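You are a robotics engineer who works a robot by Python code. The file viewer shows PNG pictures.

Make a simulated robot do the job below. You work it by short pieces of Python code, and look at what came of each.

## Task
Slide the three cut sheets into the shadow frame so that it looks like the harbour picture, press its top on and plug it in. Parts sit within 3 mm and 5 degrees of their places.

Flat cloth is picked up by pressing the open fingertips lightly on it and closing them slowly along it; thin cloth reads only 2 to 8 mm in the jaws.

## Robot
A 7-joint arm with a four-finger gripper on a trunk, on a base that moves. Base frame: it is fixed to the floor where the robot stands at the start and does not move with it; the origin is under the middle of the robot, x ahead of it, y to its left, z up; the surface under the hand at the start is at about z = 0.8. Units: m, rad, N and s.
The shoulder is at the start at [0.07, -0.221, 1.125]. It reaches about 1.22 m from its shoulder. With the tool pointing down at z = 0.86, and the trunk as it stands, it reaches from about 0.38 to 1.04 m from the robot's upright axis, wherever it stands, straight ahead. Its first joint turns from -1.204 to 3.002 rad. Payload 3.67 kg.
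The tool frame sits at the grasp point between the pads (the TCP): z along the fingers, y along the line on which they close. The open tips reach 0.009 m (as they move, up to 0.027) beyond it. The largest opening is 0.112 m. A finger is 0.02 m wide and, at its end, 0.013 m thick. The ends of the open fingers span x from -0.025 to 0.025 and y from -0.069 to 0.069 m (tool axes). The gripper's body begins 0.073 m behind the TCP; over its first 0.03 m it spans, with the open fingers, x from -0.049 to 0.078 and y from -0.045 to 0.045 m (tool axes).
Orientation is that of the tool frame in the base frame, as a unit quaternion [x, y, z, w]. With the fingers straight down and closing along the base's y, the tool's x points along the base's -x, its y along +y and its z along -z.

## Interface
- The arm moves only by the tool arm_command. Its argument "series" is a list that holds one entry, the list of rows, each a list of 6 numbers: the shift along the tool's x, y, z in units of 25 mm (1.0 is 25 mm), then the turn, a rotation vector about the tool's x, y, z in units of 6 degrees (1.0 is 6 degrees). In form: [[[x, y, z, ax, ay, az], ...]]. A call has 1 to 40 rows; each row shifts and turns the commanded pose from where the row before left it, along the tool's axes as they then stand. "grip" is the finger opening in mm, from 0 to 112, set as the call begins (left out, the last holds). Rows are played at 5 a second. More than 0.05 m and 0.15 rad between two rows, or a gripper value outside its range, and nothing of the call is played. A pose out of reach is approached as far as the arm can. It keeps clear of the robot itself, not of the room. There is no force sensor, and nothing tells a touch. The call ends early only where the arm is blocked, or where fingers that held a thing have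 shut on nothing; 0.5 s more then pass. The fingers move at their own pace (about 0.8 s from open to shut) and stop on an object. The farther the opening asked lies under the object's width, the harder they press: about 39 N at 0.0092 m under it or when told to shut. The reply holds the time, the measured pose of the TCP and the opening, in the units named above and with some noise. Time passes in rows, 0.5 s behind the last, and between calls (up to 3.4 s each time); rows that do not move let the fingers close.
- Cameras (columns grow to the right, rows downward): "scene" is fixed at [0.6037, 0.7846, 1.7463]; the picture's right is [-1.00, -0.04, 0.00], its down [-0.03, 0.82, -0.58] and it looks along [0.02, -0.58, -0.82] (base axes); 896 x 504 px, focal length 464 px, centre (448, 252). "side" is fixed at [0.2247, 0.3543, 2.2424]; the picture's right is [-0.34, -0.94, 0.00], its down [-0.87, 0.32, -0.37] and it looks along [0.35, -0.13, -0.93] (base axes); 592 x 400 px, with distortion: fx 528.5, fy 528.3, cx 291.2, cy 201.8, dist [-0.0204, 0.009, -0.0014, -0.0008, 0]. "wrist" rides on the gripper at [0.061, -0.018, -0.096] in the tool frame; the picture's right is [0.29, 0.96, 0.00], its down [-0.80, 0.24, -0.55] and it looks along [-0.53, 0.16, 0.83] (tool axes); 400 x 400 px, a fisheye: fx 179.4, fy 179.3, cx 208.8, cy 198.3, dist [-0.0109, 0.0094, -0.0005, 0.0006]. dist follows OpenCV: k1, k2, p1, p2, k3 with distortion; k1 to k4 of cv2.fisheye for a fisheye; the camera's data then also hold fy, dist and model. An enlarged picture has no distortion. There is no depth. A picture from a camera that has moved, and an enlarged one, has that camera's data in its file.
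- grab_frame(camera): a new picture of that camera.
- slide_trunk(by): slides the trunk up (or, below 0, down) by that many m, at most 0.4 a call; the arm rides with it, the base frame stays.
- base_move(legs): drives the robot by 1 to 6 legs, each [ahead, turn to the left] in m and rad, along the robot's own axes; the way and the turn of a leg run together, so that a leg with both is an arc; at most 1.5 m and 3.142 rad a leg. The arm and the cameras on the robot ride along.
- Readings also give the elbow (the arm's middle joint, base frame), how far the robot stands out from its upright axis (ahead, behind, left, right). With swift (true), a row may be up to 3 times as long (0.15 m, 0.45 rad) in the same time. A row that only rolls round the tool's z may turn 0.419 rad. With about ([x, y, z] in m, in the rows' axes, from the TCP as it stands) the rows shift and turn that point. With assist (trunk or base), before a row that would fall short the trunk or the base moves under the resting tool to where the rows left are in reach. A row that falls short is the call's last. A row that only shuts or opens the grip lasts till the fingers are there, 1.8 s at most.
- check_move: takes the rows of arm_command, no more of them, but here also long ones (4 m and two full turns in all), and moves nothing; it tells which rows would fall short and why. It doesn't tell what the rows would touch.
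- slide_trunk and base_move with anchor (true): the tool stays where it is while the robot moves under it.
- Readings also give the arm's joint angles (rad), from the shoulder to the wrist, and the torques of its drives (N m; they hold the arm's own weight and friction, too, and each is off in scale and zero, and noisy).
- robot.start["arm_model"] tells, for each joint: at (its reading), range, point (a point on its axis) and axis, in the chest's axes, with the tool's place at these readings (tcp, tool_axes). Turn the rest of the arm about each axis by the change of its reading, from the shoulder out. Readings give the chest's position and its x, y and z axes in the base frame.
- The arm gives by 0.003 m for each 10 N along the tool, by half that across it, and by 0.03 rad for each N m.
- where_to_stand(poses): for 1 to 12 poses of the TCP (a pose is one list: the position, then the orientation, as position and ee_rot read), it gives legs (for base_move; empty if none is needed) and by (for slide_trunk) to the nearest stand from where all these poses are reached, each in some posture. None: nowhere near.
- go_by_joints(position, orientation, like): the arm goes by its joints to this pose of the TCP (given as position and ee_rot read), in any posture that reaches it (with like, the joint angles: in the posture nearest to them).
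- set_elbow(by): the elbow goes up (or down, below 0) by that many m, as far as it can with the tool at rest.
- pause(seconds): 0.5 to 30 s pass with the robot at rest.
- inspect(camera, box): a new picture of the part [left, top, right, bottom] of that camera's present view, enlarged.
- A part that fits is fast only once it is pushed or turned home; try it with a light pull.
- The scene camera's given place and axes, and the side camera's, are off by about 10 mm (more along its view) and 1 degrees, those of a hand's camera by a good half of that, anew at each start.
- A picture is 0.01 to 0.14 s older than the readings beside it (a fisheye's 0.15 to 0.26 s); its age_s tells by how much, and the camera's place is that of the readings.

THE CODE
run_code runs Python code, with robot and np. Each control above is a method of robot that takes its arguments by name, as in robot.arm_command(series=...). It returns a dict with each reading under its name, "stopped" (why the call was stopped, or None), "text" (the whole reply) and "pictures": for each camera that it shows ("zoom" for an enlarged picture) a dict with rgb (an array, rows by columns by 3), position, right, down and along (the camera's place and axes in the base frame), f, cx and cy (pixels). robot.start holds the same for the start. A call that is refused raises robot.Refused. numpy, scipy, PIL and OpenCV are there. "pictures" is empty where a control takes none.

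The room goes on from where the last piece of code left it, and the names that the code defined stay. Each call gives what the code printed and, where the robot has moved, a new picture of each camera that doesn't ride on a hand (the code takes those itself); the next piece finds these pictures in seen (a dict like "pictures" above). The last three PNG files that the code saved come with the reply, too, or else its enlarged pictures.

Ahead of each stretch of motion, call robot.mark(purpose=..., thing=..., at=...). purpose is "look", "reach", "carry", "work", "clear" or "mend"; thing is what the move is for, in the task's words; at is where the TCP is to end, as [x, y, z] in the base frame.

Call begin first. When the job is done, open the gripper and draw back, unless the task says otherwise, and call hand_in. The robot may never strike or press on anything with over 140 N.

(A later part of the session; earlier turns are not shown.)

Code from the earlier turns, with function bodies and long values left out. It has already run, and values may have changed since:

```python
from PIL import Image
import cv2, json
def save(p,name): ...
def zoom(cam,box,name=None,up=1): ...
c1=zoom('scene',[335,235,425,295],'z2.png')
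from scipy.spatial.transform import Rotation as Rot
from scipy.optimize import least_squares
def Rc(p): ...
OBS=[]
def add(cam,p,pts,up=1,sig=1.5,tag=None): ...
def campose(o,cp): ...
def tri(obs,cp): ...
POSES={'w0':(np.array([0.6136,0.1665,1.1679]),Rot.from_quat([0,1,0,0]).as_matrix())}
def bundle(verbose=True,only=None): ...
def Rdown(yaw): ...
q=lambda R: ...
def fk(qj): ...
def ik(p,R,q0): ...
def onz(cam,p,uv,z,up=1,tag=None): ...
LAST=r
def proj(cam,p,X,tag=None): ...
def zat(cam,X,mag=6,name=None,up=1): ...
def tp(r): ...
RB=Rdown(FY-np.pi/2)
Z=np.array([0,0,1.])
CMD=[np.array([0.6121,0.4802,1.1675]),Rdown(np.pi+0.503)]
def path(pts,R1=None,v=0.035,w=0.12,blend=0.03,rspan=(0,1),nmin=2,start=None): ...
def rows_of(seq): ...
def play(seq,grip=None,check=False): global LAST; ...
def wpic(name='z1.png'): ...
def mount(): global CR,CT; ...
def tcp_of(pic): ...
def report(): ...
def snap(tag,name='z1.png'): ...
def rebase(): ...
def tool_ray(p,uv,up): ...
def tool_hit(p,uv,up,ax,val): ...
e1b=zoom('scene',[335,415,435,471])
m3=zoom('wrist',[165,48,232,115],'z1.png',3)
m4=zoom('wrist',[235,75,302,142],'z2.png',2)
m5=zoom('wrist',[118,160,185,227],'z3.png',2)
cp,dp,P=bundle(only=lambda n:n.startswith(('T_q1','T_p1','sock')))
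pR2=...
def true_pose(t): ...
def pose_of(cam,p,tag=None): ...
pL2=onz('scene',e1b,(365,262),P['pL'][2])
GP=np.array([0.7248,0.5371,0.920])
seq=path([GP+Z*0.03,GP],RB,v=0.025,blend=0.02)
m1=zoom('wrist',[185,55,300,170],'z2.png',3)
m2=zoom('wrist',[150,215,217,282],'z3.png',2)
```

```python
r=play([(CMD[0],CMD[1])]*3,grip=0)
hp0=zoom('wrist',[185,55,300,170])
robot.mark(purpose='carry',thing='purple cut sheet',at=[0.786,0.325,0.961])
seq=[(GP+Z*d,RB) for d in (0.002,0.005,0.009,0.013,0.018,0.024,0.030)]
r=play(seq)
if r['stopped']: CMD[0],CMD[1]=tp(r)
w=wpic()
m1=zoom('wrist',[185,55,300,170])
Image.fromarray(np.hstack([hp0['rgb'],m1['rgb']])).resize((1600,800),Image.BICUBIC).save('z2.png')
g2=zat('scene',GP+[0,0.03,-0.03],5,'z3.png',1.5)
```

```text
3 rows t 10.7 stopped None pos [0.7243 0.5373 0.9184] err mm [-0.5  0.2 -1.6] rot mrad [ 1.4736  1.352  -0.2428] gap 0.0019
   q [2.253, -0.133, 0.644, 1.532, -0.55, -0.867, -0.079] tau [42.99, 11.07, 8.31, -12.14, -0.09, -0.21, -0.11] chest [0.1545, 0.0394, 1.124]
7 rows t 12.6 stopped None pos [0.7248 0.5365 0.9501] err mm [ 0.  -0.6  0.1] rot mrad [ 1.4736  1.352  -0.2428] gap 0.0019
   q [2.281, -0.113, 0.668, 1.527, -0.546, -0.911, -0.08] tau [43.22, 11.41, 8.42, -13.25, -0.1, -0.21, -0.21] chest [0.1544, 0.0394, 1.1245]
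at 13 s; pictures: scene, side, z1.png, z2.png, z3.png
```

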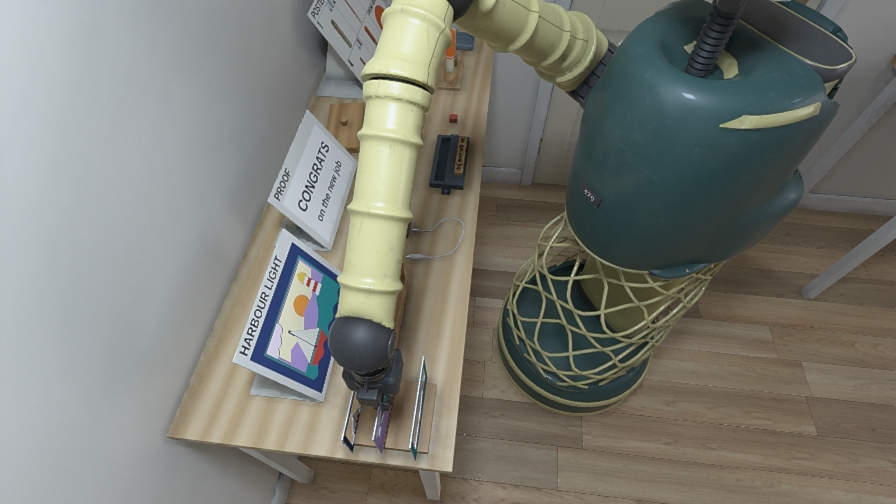

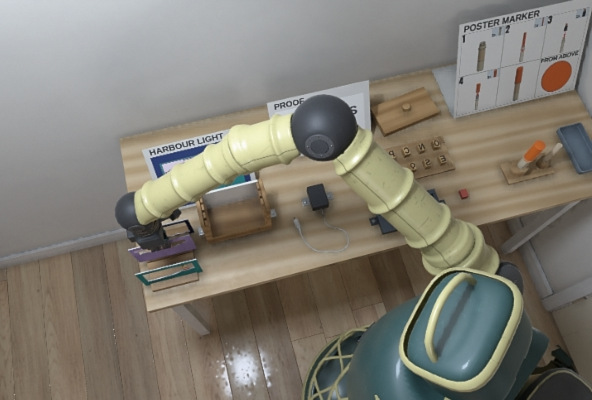

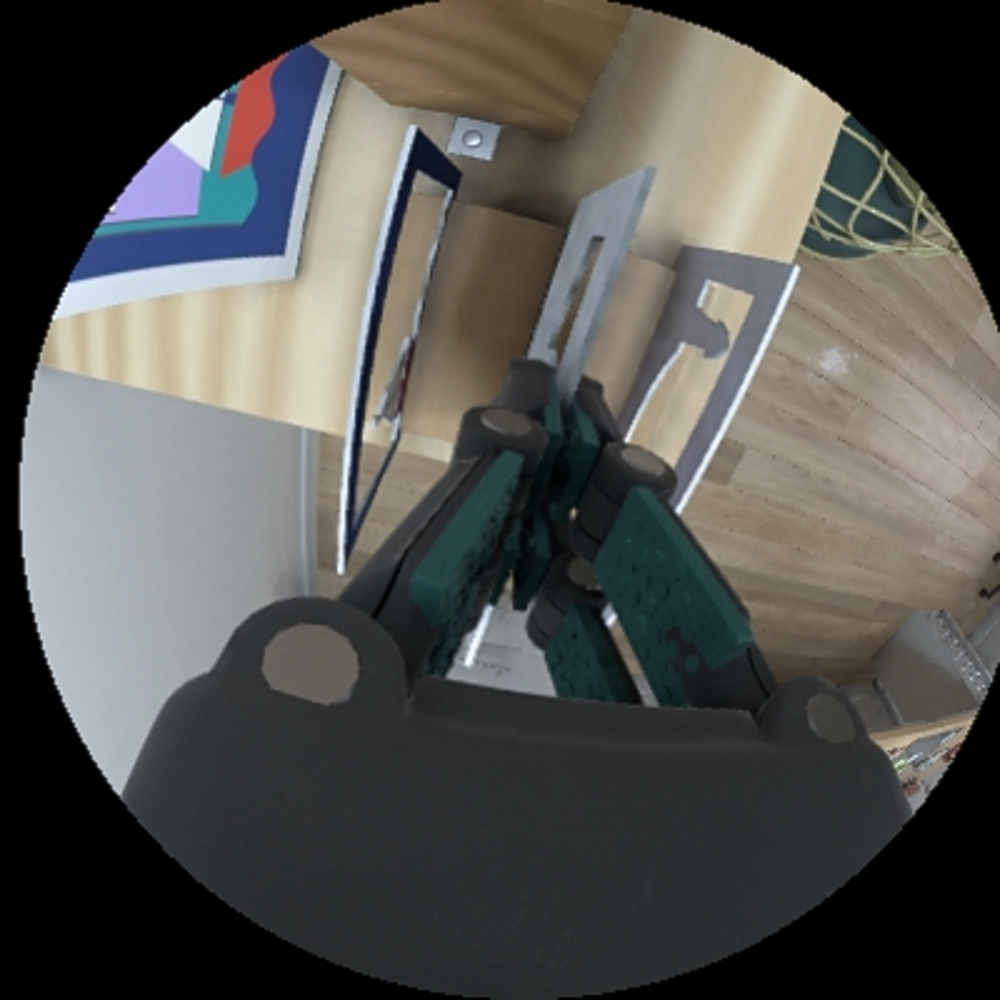

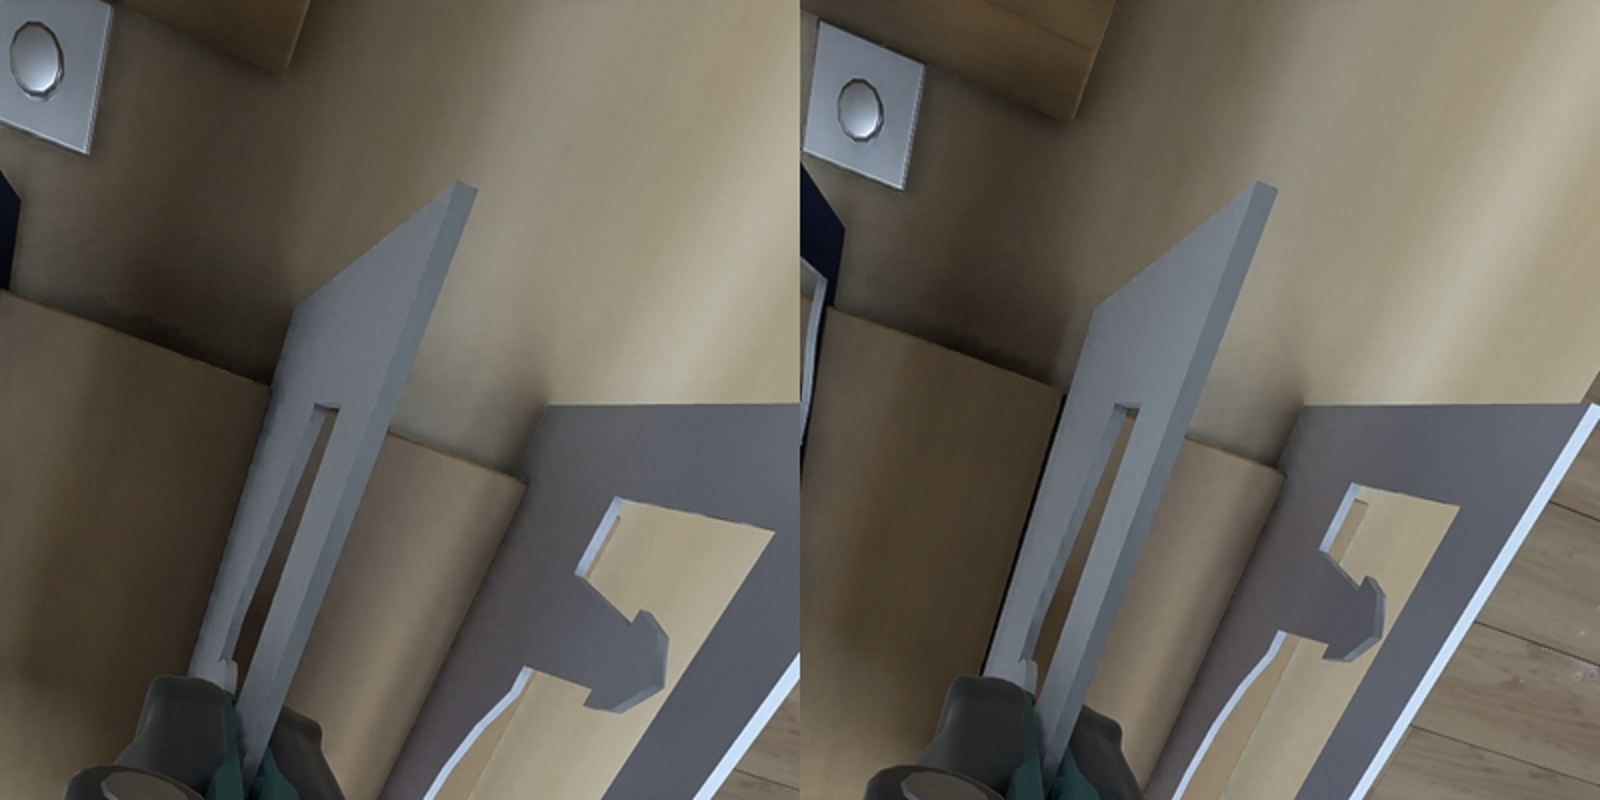

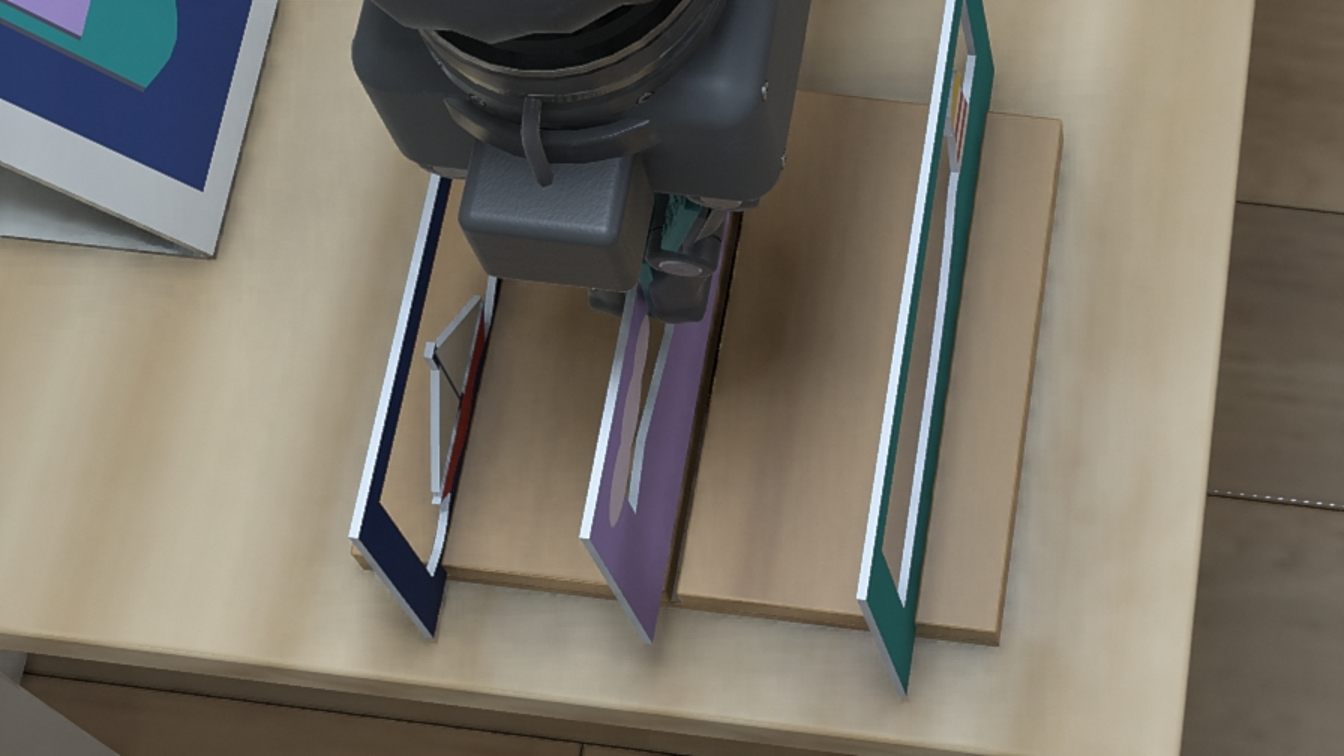

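```python
FY=np.radians(-5.0);RB=Rdown(FY-np.pi/2);RP=Rdown(FY+np.pi)
U=np.array([np.cos(FY),np.sin(FY),0]);V=np.array([-np.sin(FY),np.cos(FY),0])
F0=np.array([0.7218,0.3306,0])
def fr(X): d=X-F0;return np.array([d@U,d@V,d[2]])*1000
for uv in [(417,358),(427,359),(502,366),(511,367),(585,374),(595,375),(661,382),(333,351)]: print(fr(onz('scene',c1,uv,0.8448)))
S=F0+U*0.0645;S[2]=1.069
top=1.098
seq=path([[GP[0],GP[1],top],[S[0],S[1],top],S],RB,blend=[0.03,0.025],v=0.03);seq.append(seq[-1])
r=play(seq,check=True)
w=snap('w6')
m1=zoom('wrist',[200,48,267,115],'z2.png',3)
g2=zat('scene',[0.79,0.40,0.97],6,'z3.png',1.5)
```

```text
[ 65.9874 -74.7508 844.8   ]
[ 63.2685 -74.7438 844.8   ]
[ 42.9341 -74.8439 844.8   ]
[ 40.4881 -74.807  844.8   ]
[ 20.4721 -74.8771 844.8   ]
[ 17.7679 -74.8701 844.8   ]
[ -0.0772 -74.702  844.8   ]
[ 88.7706 -74.3813 844.8   ]
16 rows t 16.1 stopped None pos [0.7873 0.3233 1.0688] err mm [ 1.2454 -1.6785 -0.2   ] rot mrad [1.4744 1.3511 0.9789] gap 0.0019
   q [2.552, 0.255, 0.586, 1.845, -0.614, -0.984, -0.208] tau [36.18, 0.54, 9.93, -12.38, -0.11, -0.16, -0.07] chest [0.1546, 0.0392, 1.1239]
w6 cam-derived minus cmd [ 0.4309 -1.6146  0.3444] [1.3437 2.0286 0.9537]
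at 16 s; pictures: scene, side, z1.png, z2.png, z3.png
```

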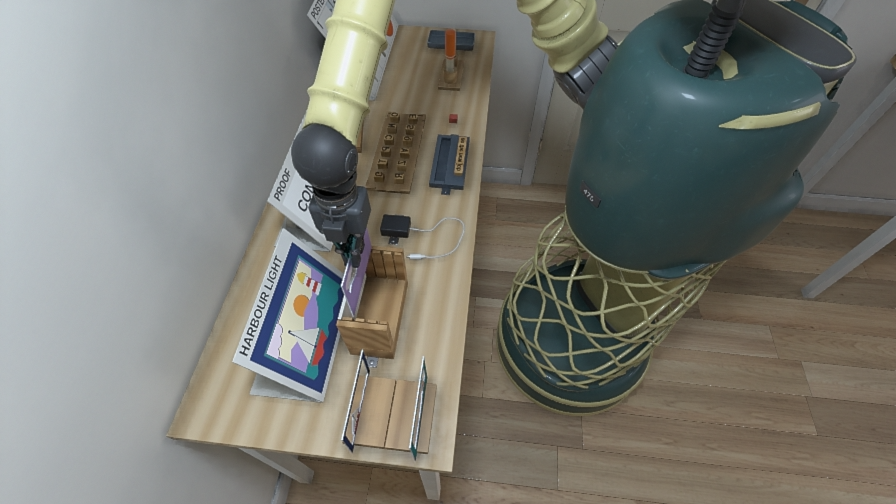

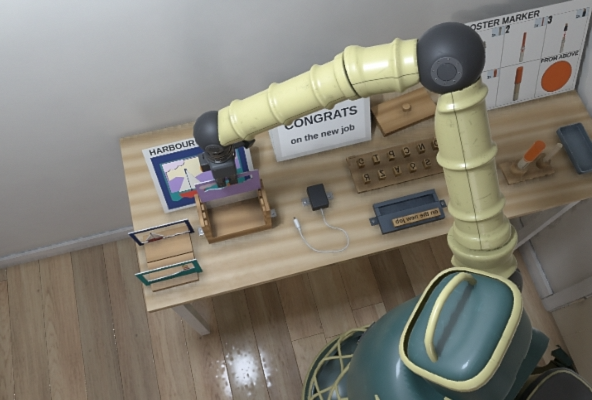

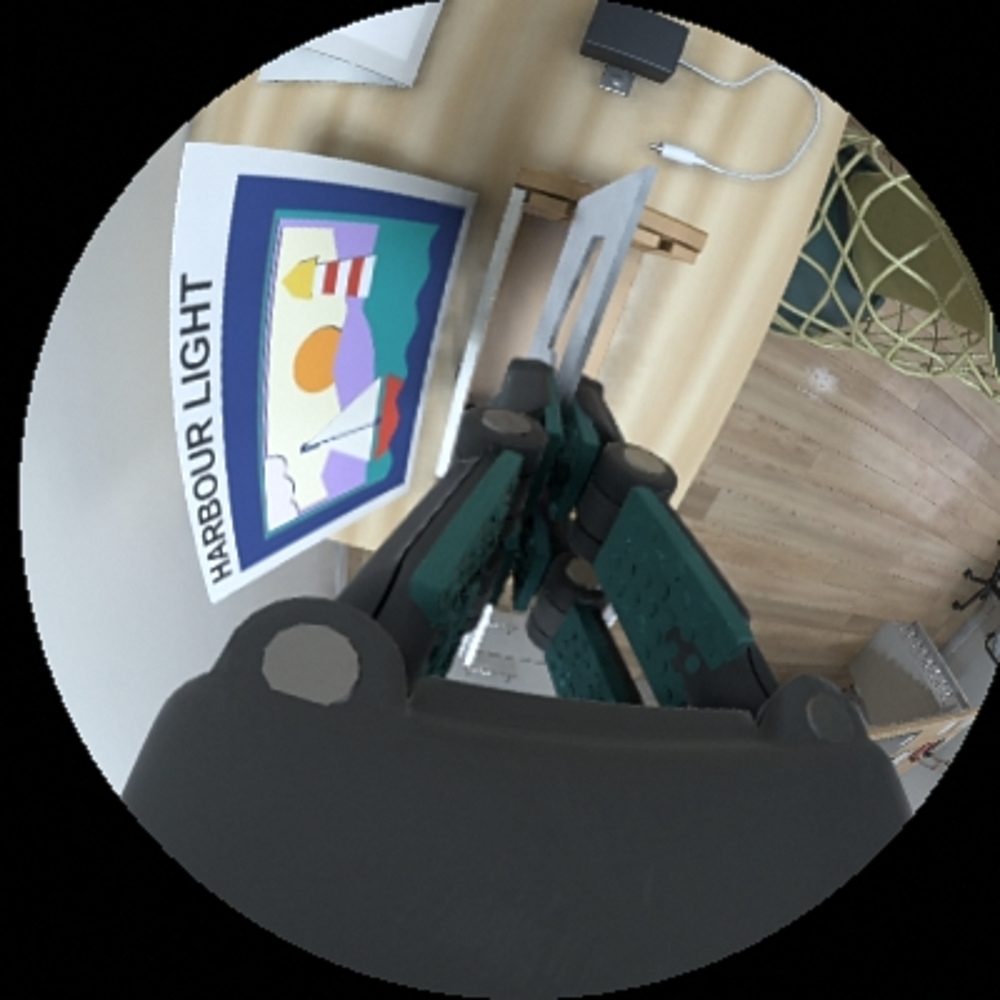

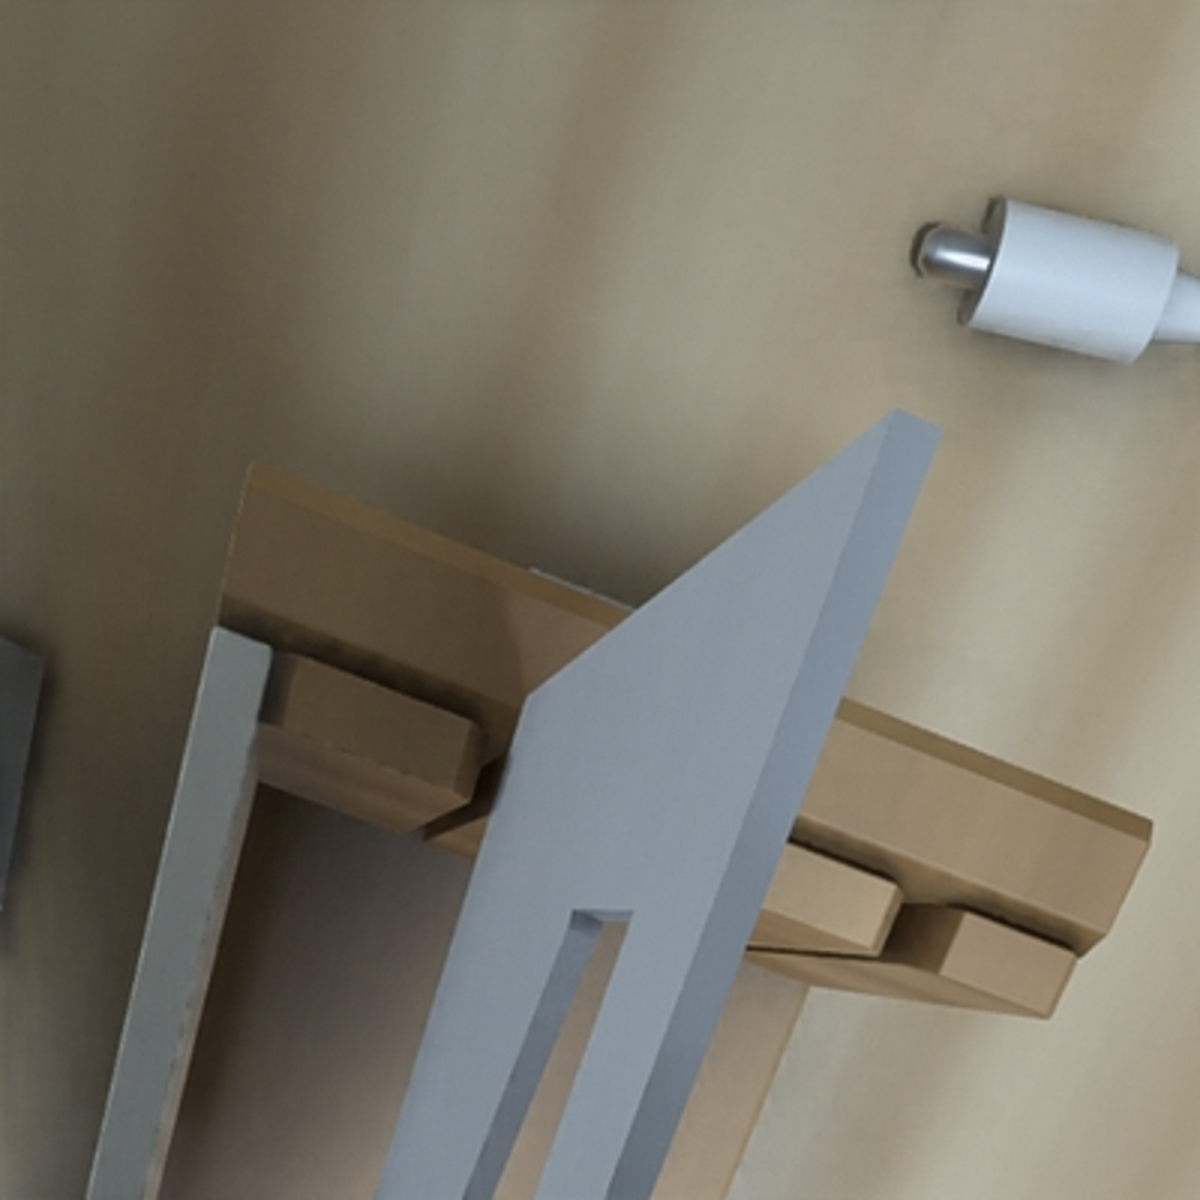

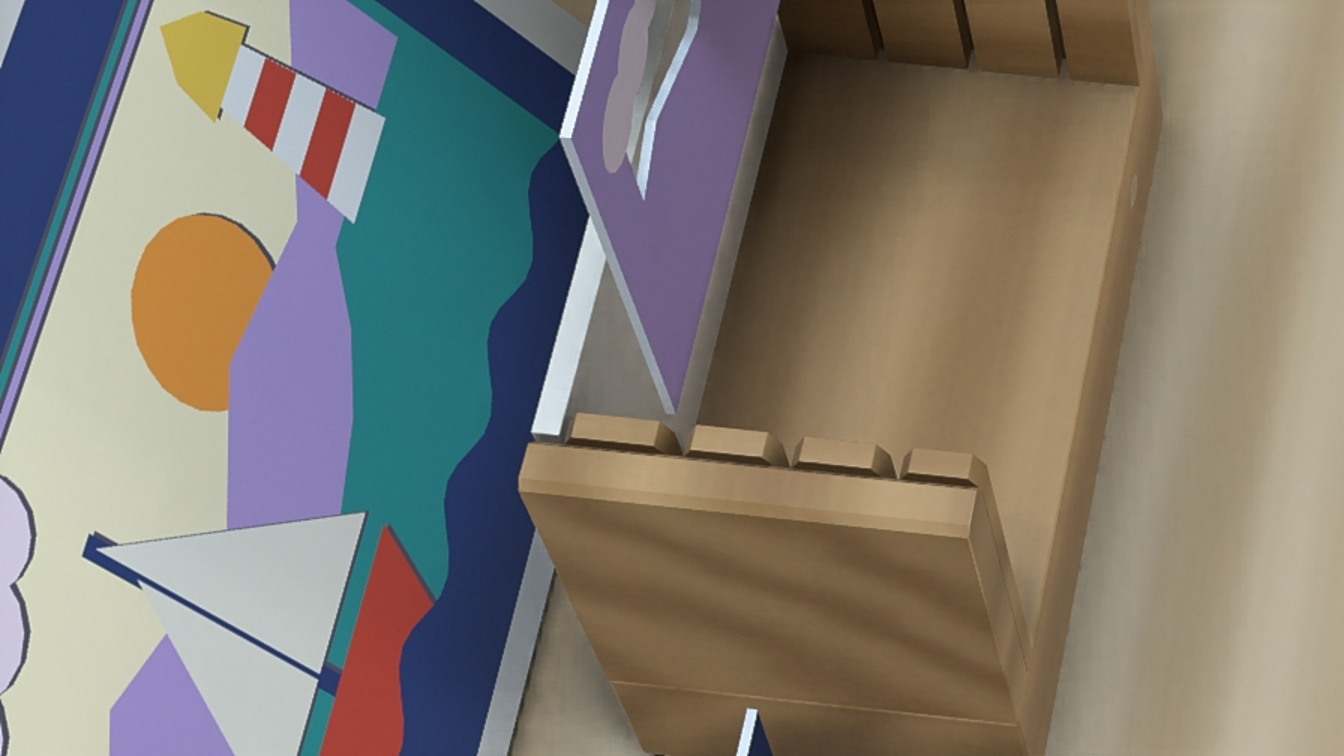

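```python
g3=zat('side',[0.785,0.325,0.97],6,'z1.png',2.5)
g4=zat('scene',[0.775,0.25,0.98],6,'z2.png',1.5)
m2=zoom('wrist',[145,150,212,217],'z3.png',2)
```

```text
at 16 s; pictures: z1.png, z2.png, z3.png
```

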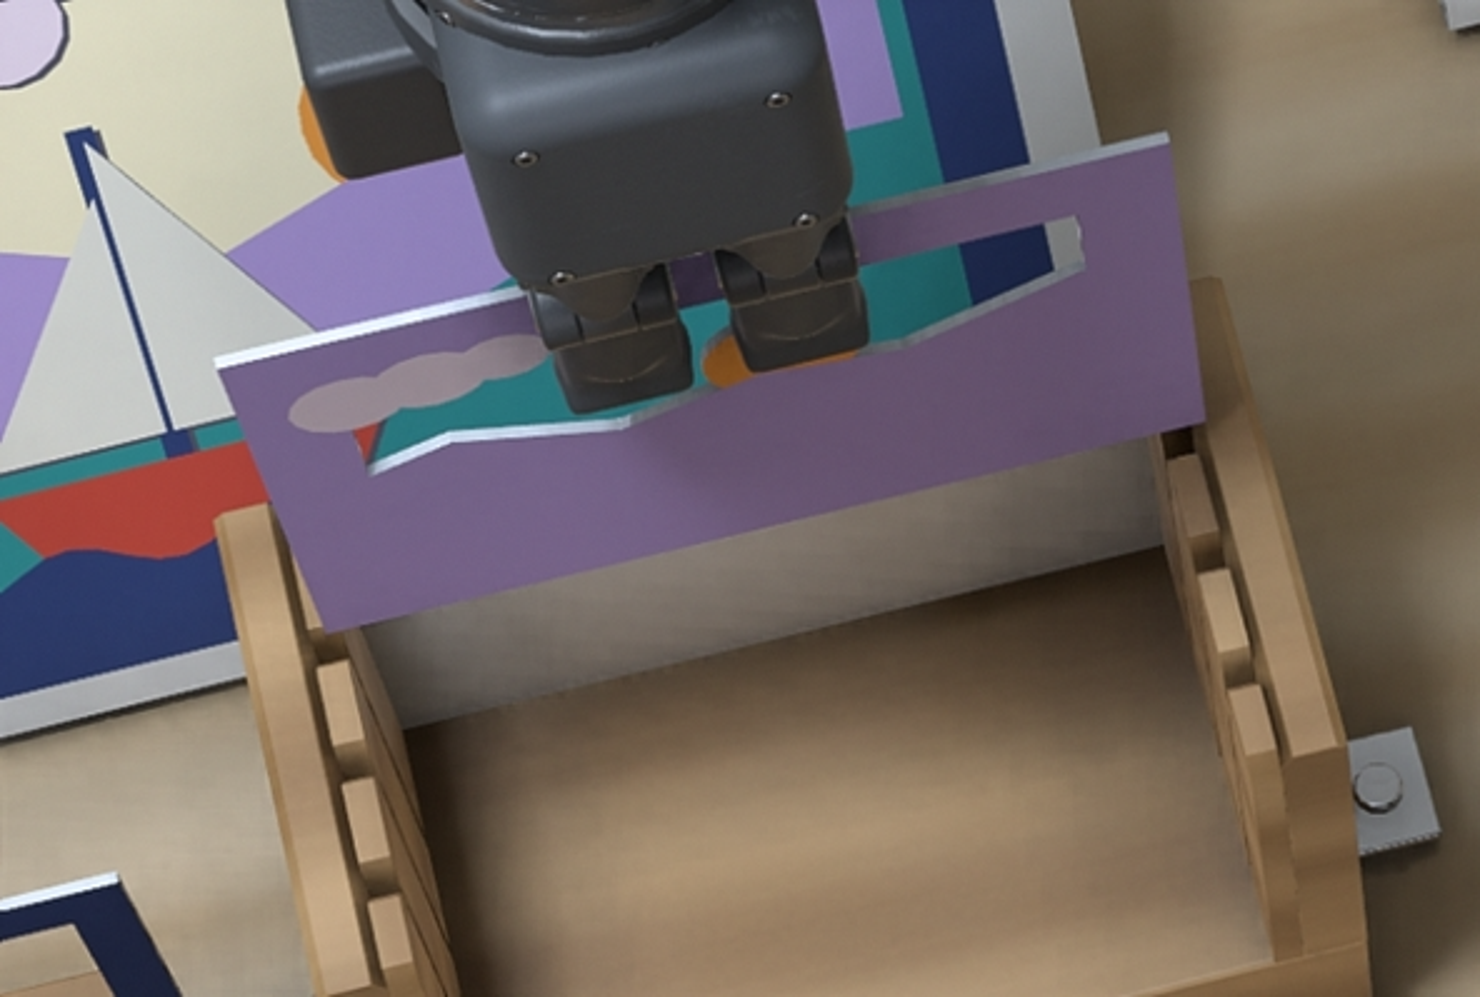

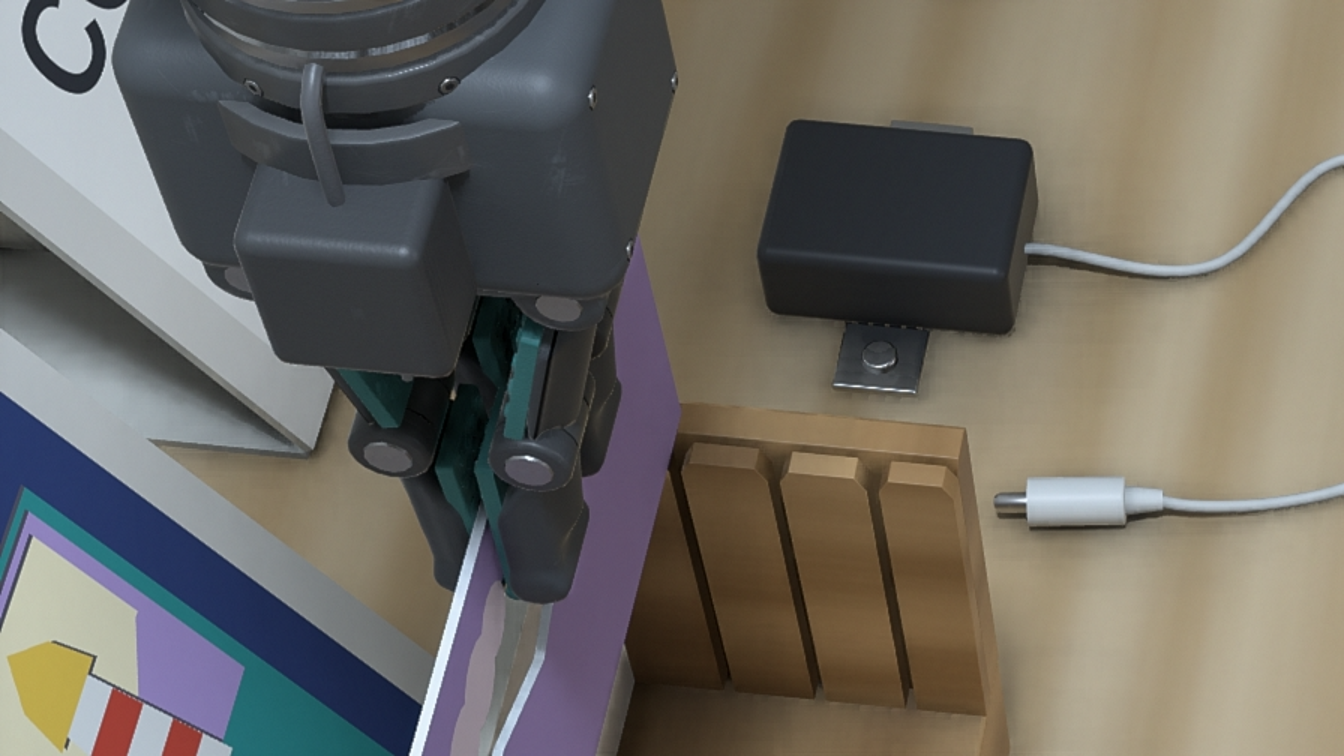

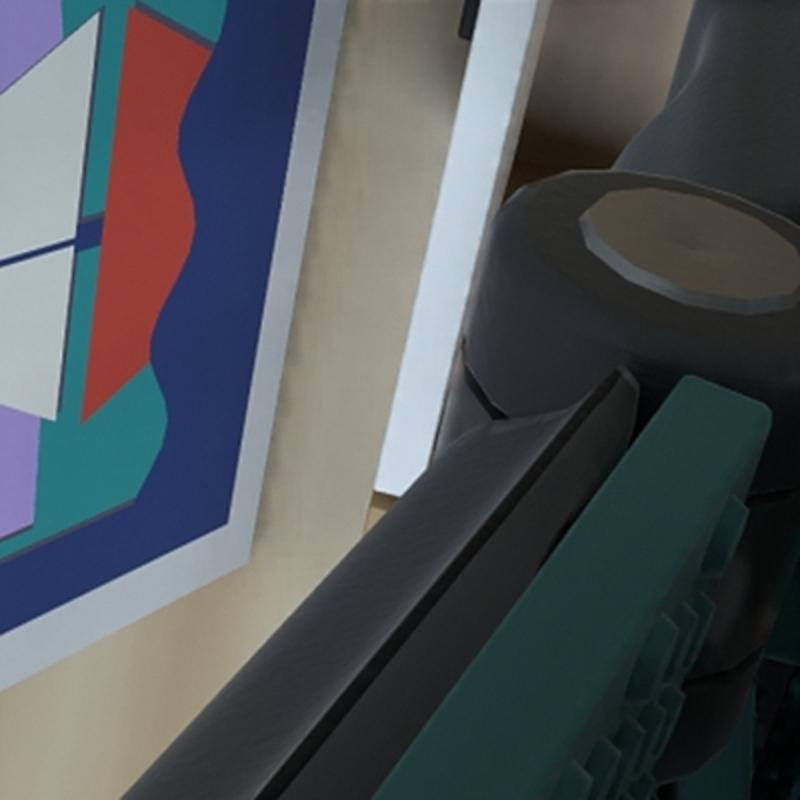

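```python
add('side',g3,dict(T_scC=(525,159),T_scD=(777,100),T_scA=(561,278),T_scB=(805,221)),2.5,0.7,tag='w6')
add('side',g3,dict(h6TL=(216,362),h6TR=(1167,138),h6BL=(326,632),h6BR=(1205,422),topFRin=(1295,757),plRb=(1411,728),plRf=(1441,832),scrR=(1377,787),r1a=(1261,683),r1d=(1228,690)),2.5,0.8)
add('scene',g2,dict(h6TL=(566,137),h6BL=(677,413),topFLin=(978,487),wL=(545,434)),1.5,1)
add('scene',g4,dict(h6BR=(680,403),r1a=(892,462),r1b=(950,465),r1c=(944,486),r1d=(887,483),r2b=(857,457),r2c=(850,478)),1.5,1.2)
add('scene',c1,dict(r4a=(286,118),r4b=(357,124),r4c=(352,143),r4d=(282,137)),1,1.5)
add('scene',g4,dict(T_scC=(593,98),T_scA=(630,249),T_scB=(675,81)),1.5,1.2,tag='w6')
add('wrist',m1,dict(h6TR=(920,418),wR=(245,638),topFRin=(1106,936),plRb=(532,568),r1a=(966,909),r1b=(1078,955),r1c=(1048,1017),r1d=(938,974),r2b=(897,883),r2c=(872,947),r4a=(302,655),r4b=(472,719),r4c=(452,791),r4d=(283,728)),3,1,tag='w6')
add('wrist',m2,dict(wL=(395,495),hBL=(249,561)),2,1.2,tag='w6')
rebase();cp,dp,P=bundle(only=lambda n:n.startswith(('T_q1','T_p1','T_sc')));report()
for n in sorted(P):
    if n.startswith(('h6','r1','r2','r4','top','w','in','bF','bB','sock')): print(n,fr(P[n]).round(1))
print('wrist BR back',fr(onz('wrist',m1,(527,696),P['h6BR'][2],3,'w6')))
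print(fr(true_pose('w6')[0]),fr(CMD[0]),Rot.from_matrix(true_pose('w6')[1]@RB.T).as_rotvec())
hov6=m1
```

```text
scene [-0.0027 -0.0005  0.007  -0.0235  0.0087  0.0135] [0.001  0.0012 0.0013 0.0011 0.0013 0.0012]
side [-0.0026  0.0054 -0.0056  0.0087  0.0008  0.0015] [0.0014 0.0015 0.002  0.0011 0.0011 0.0013]
wrist [-0.0039  0.0002  0.0007  0.0008 -0.0029  0.0013] [0.0002 0.0004 0.0007 0.0012 0.0013 0.0013]
w0 [ 0.0004 -0.0001 -0.0002  0.0001  0.0003  0.    ]
w1 [ 0.0004  0.0007  0.0006  0.0003 -0.0001 -0.0002]
w2 [-0.0007  0.     -0.0001 -0.0001  0.0009 -0.    ]
w3 [ 0.0001 -0.0004  0.     -0.0003 -0.0003  0.0001]
w4 [ 0. -0. -0.  0.  0. -0.]
w5 [ 0.0002  0.0002  0.      0.0001 -0.0001  0.0002]
w6 [-0.0007 -0.0004 -0.0002 -0.0001 -0.0008  0.0002]
T_p1 [0.0248 0.056  0.0085] [0.0002 0.0003 0.0006]
T_q1 [0.0248 0.0151 0.0262] [0.0001 0.0002 0.0007]
T_scA [-0.0191  0.0409 -0.0864] [0.0001 0.0003 0.001 ]
T_scB [ 0.0191  0.0409 -0.0864] [0.0001 0.0003 0.001 ]
T_scC [-0.019   0.0409 -0.1284] [0.0001 0.0003 0.0011]
T_scD [ 0.019   0.0409 -0.1284] [0.0001 0.0003 0.0011]
n [0.7824 0.5317 0.9191] 0.160249107470808 -4.919708994636607 bottom centre [0.7854 0.5315 0.8029]
p [0.7277 0.5365 0.9191] 0.1602029348242351 -4.853840841666025 bottom centre [0.7254 0.5369 0.8034]
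t [0.6676 0.5417 0.9192] 0.16016047721063176 -4.897058962328577 bottom centre [0.6655 0.5418 0.8029]
wL [0.8138 0.3228 0.9461] 0.160930409841411 -5.047809709358765
bFL [0.7222 0.3308 0.7993] 0.1850689443473286 -5.061370071563916
topFLin [0.7222 0.3303 0.9456] 0.1651849029825455 -5.010925929980473
inFL [0.7224 0.3307 0.8443] 0.1493765442971346 -5.235480614341554
bBL [ 94.2  93.3 799.3]
bFL [  0.5  92.7 799.3]
bFR [  0.3 -92.3 799.3]
h6BL [ 63.6  77.3 955.6]
h6BR [ 62.7 -82.8 958.3]
h6TL [  64.9   77.1 1070.1]
h6TR [  64.7  -82.8 1069.5]
inBR [ 89.4 -74.7 843.4]
inFL [  0.9  74.8 844.3]
inFR [  0.3 -74.5 844.2]
r1a [ 15.4 -80.8 945.8]
r1b [  2.2 -80.6 946.1]
r1c [  2.4 -74.8 946.3]
r1d [ 15.5 -74.8 946.1]
r2b [ 23.4 -80.6 946.5]
r2c [ 23.6 -74.9 946.9]
r4a [ 86.8 -80.5 946.6]
r4b [ 69.3 -80.6 946.4]
r4c [ 69.3 -74.7 946.7]
r4d [ 86.8 -74.7 946.6]
sock [ -0.2 -54.6 826.7]
topFLin [  0.4  82.3 945.6]
topFRin [  0.4 -82.9 945.6]
wL [ 92.4  80.7 946. ]
wR [ 92.3 -80.2 946.1]
wrist BR back [ 65.9683 -82.5243 958.2817]
[  64.8592   -2.0467 1068.8539] [  64.5    0.  1069. ] [0.0013 0.0009 0.0012]
at 16 s; pictures: none, as the robot has not moved
```

```python
S1=CMD[0]+U*0.0003+V*0.0027-Z*0.005
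seq=path([S1]);seq.append(seq[-1])
r=play(seq)
def views(u=0.065,z=0.95):
    global mw,gs,gd
    mw=zoom('wrist',[200,48,267,115],'z1.png',2.5)
    gs=zat('scene',F0+U*u+V*0.08+Z*z,6,'z2.png',1.5)
    gd=zat('side',F0+U*0.045+Z*z,6,'z3.png',2.2)
    print('cam-derived',fr(tcp_of(mw)[0]).round(1),'read',fr(tp(LAST)[0]).round(1),'cmd',fr(CMD[0]).round(1),Rot.from_matrix(tcp_of(mw)[1]@RB.T).as_rotvec()*1000)
views()
```

```text
3 rows t 16.9 stopped None pos [0.786  0.3273 1.0627] err mm [-0.5887 -0.342  -1.3   ] rot mrad [1.4744 1.3511 0.9789] gap 0.0019
   q [2.541, 0.246, 0.585, 1.84, -0.616, -0.976, -0.204] tau [36.43, 0.13, 10.02, -12.2, -0.19, -0.06, -0.11] chest [0.1545, 0.0391, 1.1239]
cam-derived [  65.7    1.2 1065. ] read [  64.2    2.3 1062.7] cmd [  64.8    2.7 1064. ] [2.0648 2.7758 0.6924]
at 17 s; pictures: scene, side, z1.png, z2.png, z3.png
```

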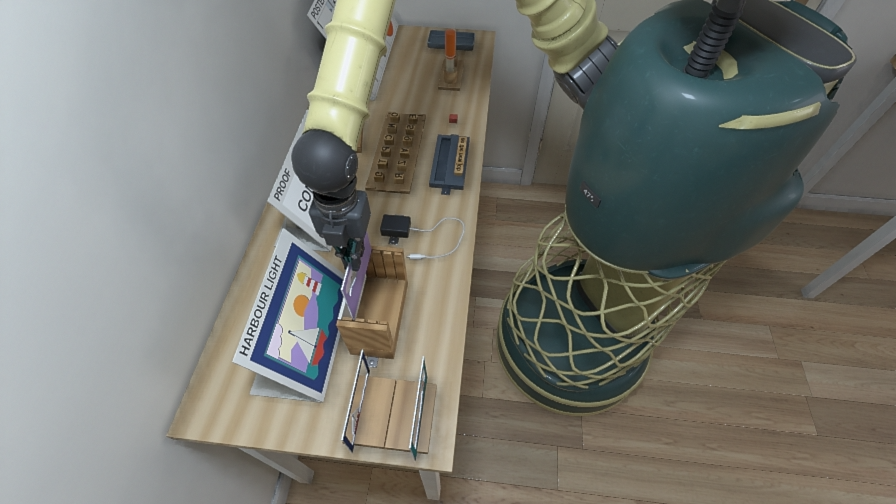

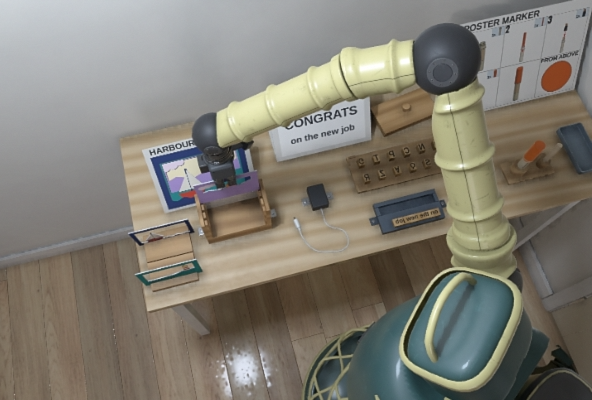

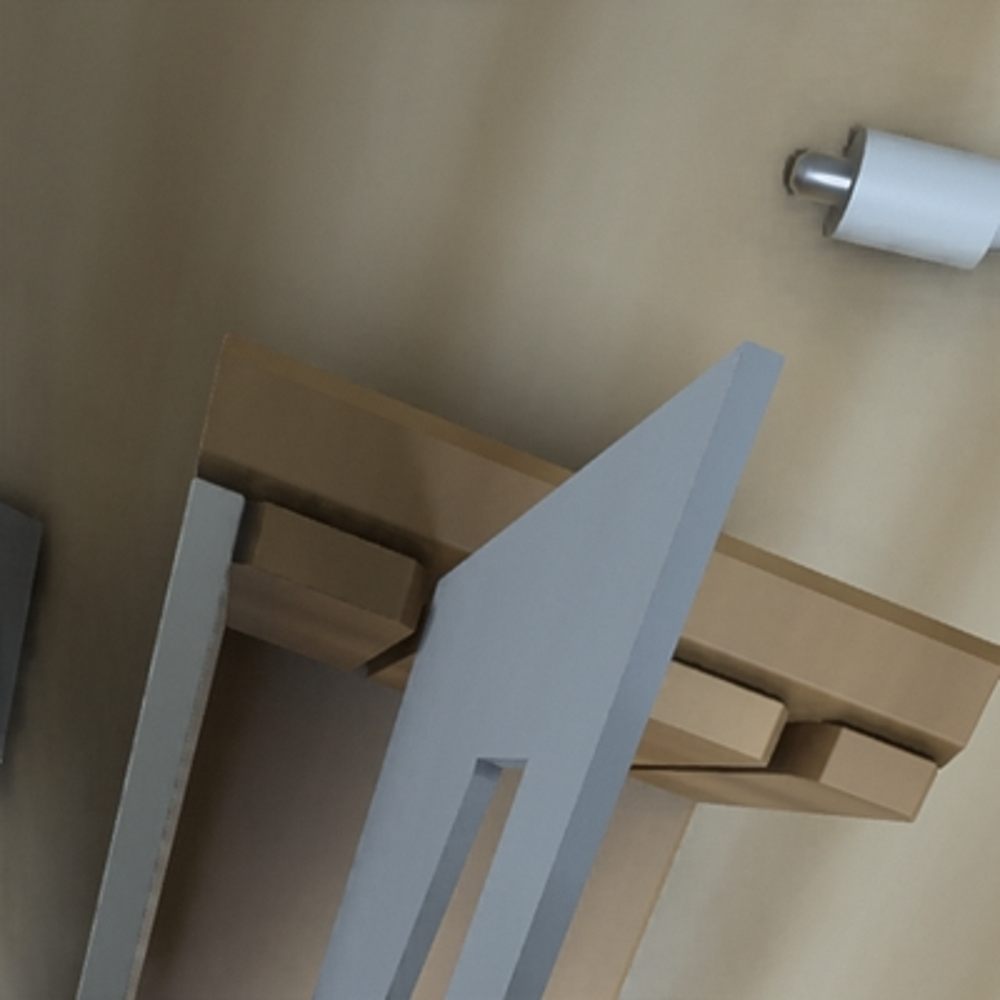

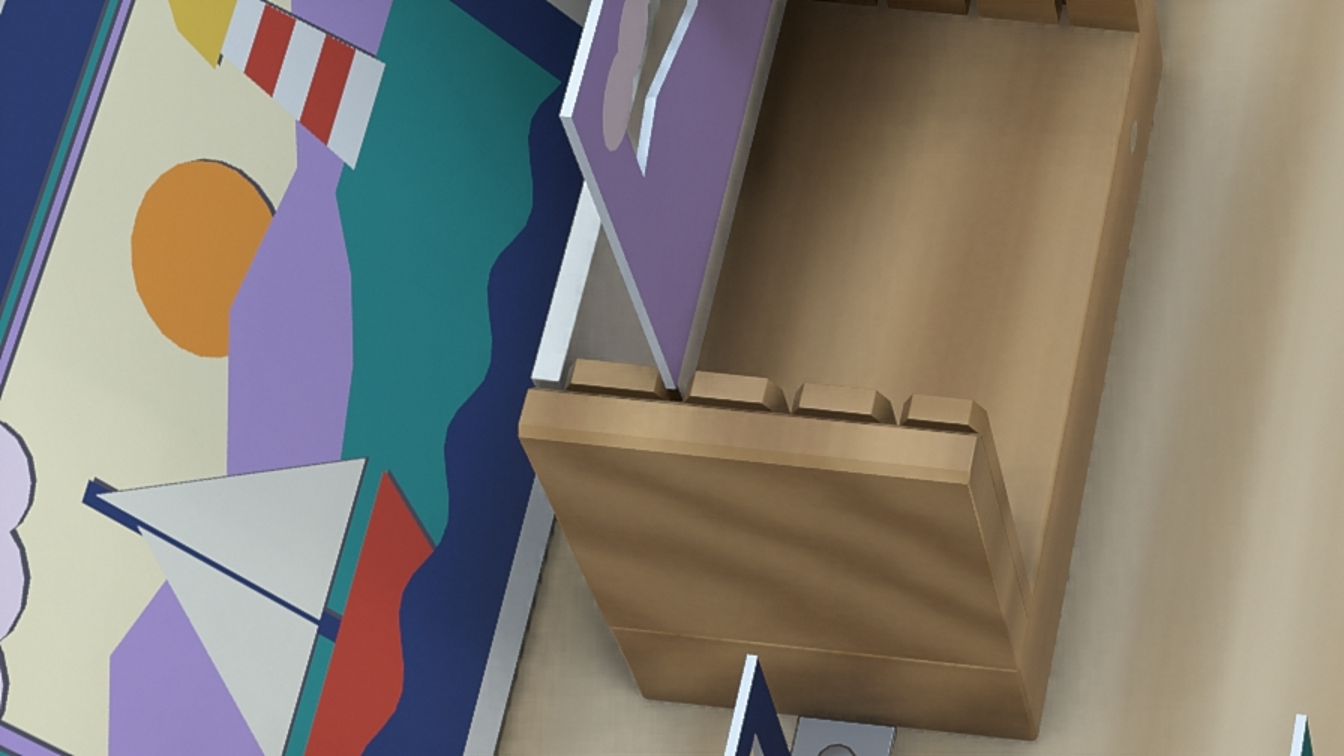

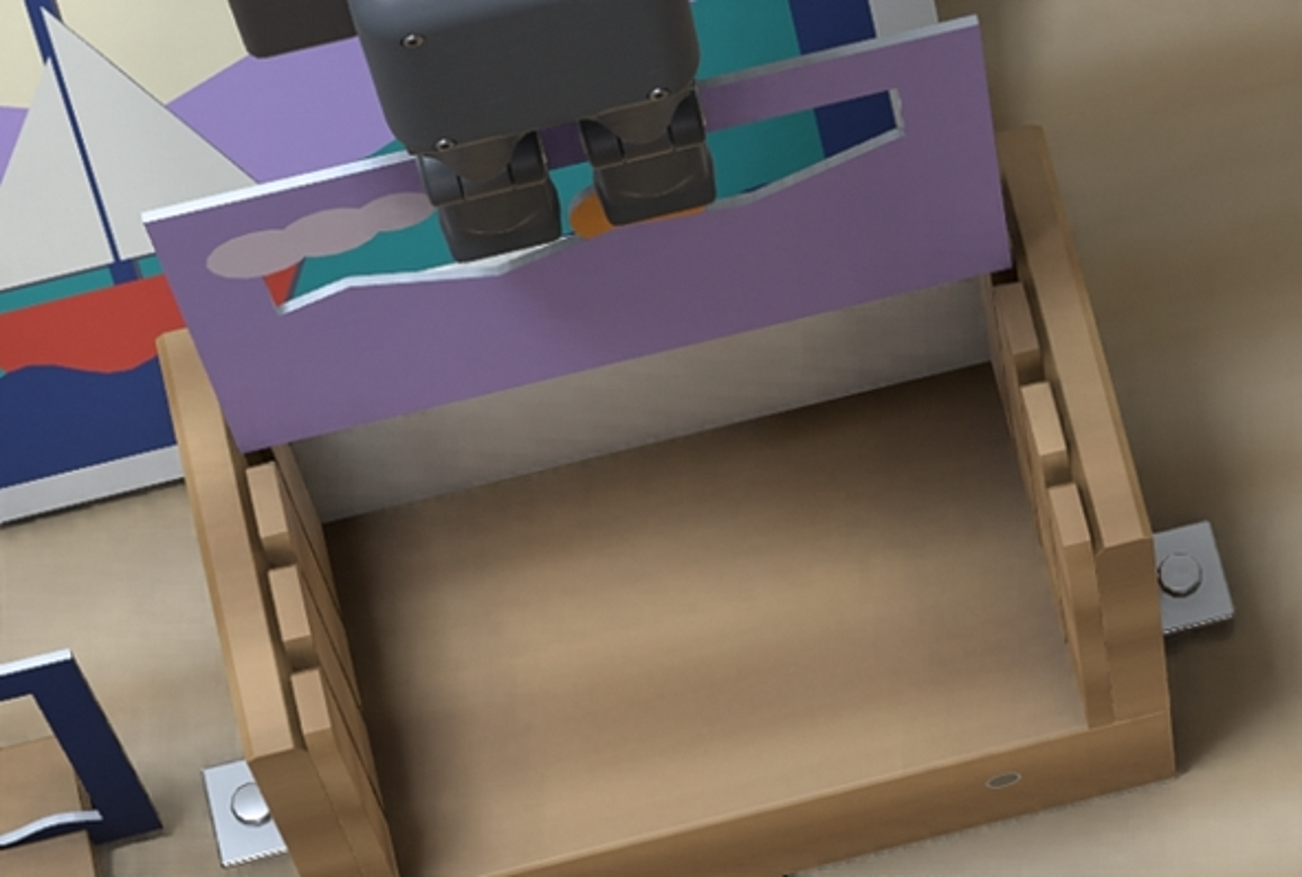

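```python
def pnp(obs,init=None,rs=0.001):
    p0,R0=init if init is not None else (CMD[0],Rot.from_matrix([tcp_of(obs[0][0])[1],tp(LAST)[1]]).mean().as_matrix())
    def f(x):
        T=(p0+x[:3],Rot.from_rotvec(x[3:]).as_matrix()@R0);r=[]
        for pic,pts,up in obs:
            for n,uv in pts.items(): r+=list(proj('wrist',pic,P[n],T)[0]-np.array(uv)/up)
        return np.r_[r,x[3:]/rs,x[:3]/0.003]
    s=least_squares(f,np.zeros(6),x_scale=0.001)
    print('pnp rms',np.sqrt(np.mean(s.fun[:-6]**2)))
    return p0+s.x[:3],Rot.from_rotvec(s.x[3:]).as_matrix()@R0
T=pnp([(mw,dict(wR=(220,487),topFRin=(963,751),r1a=(841,725),r1b=(937,766),r1c=(913,821),r1d=(816,783),r2b=(782,703),r2c=(761,759),r4a=(270,502),r4b=(415,559),r4c=(398,621),r4d=(254,566)),2.5)])
print(fr(T[0]),'wrist BR back',fr(onz('wrist',mw,(439,581),T[0][2]-0.1155,2.5,T)))
def tri2(a_,b_):
    ob=[]
    for cam,p,uv,up in (a_,b_): ob.append(dict(cam=cam,pos=np.array(p['position']),R=Rc(p),xy=np.array([(uv[0]/up-p['cx'])/p['f'],(uv[1]/up-p['cy'])/p['f']])))
    return tri(ob,cp)
print('TL',fr(tri2(('scene',gs,(566,117),1.5),('side',gd,(143,218),2.2))),'BL front',fr(tri2(('scene',gs,(677,389),1.5),('side',gd,(241,454),2.2))))
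zb=T[0][2]-0.1155
print(fr(onz('scene',gs,(672,388),zb,1.5)),fr(onz('side',gd,(241,454),zb,2.2)),fr(onz('side',gd,(1010,268),zb,2.2)))
print('left mouth',fr(onz('scene',gs,(655,390),0.946,1.5)),fr(onz('scene',gs,(694,394),0.946,1.5)))
```

```text
pnp rms 0.508953632495214
[  65.8106    1.4675 1063.3802] wrist BR back [ 66.3371 -79.4162 947.8802]
TL [  65.0936   80.882  1063.8993] BL front [ 63.8637  81.0315 949.0508]
[ 65.1749  80.4399 947.8802] [ 64.4793  81.0941 947.8802] [ 64.2475 -78.8904 947.8802]
left mouth [ 69.119   80.4391 946.    ] [ 60.8224  80.4259 946.    ]
at 17 s; pictures: none, as the robot has not moved
```

```python
robot.mark(purpose='work',thing='purple cut sheet',at=[0.7865,0.327,0.960])
def shift_in_hand(ref):
    now=zoom('wrist',[200,48,267,115])
    def corner(p):
        im=p['rgb'].astype(float);m=(im[...,2]-im[...,0]>6)[90:200,270:345].astype(np.uint8)
        m=cv2.morphologyEx(m,cv2.MORPH_OPEN,np.ones((3,3),np.uint8));n,l=cv2.connectedComponents(m)
        k=np.bincount(l[-1][l[-1]>0]).argmax() if (l[-1]>0).any() else 0
        ys,xs=np.nonzero(l==k);return np.array([xs.max()+270,ys.min()+90])
    return corner(now)-corner(ref)
ref=mw
S2=CMD[0]-V*0.0007-U*0.0002
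seq=[(S2-Z*d,RB) for d in (0.001,0.004,0.008,0.012,0.017,0.023,0.030)]
r=play(seq);sh=shift_in_hand(ref);print(sh)
views()
```

```text
7 rows t 18.7 stopped None pos [0.7873 0.3275 1.0336] err mm [ 0.9715  0.5379 -0.4   ] rot mrad [1.4744 1.3511 0.9789] gap 0.0019
   q [2.515, 0.232, 0.565, 1.857, -0.632, -0.925, -0.195] tau [36.34, 0.99, 9.61, -11.64, -0.26, -0.12, -0.17] chest [0.1547, 0.0393, 1.1239]
[0 0]
cam-derived [  65.4    1.9 1034.3] read [  65.5    2.6 1033.6] cmd [  64.6    2.  1034. ] [0.3463 0.307  0.7184]
at 19 s; pictures: scene, side, z1.png, z2.png, z3.png
```

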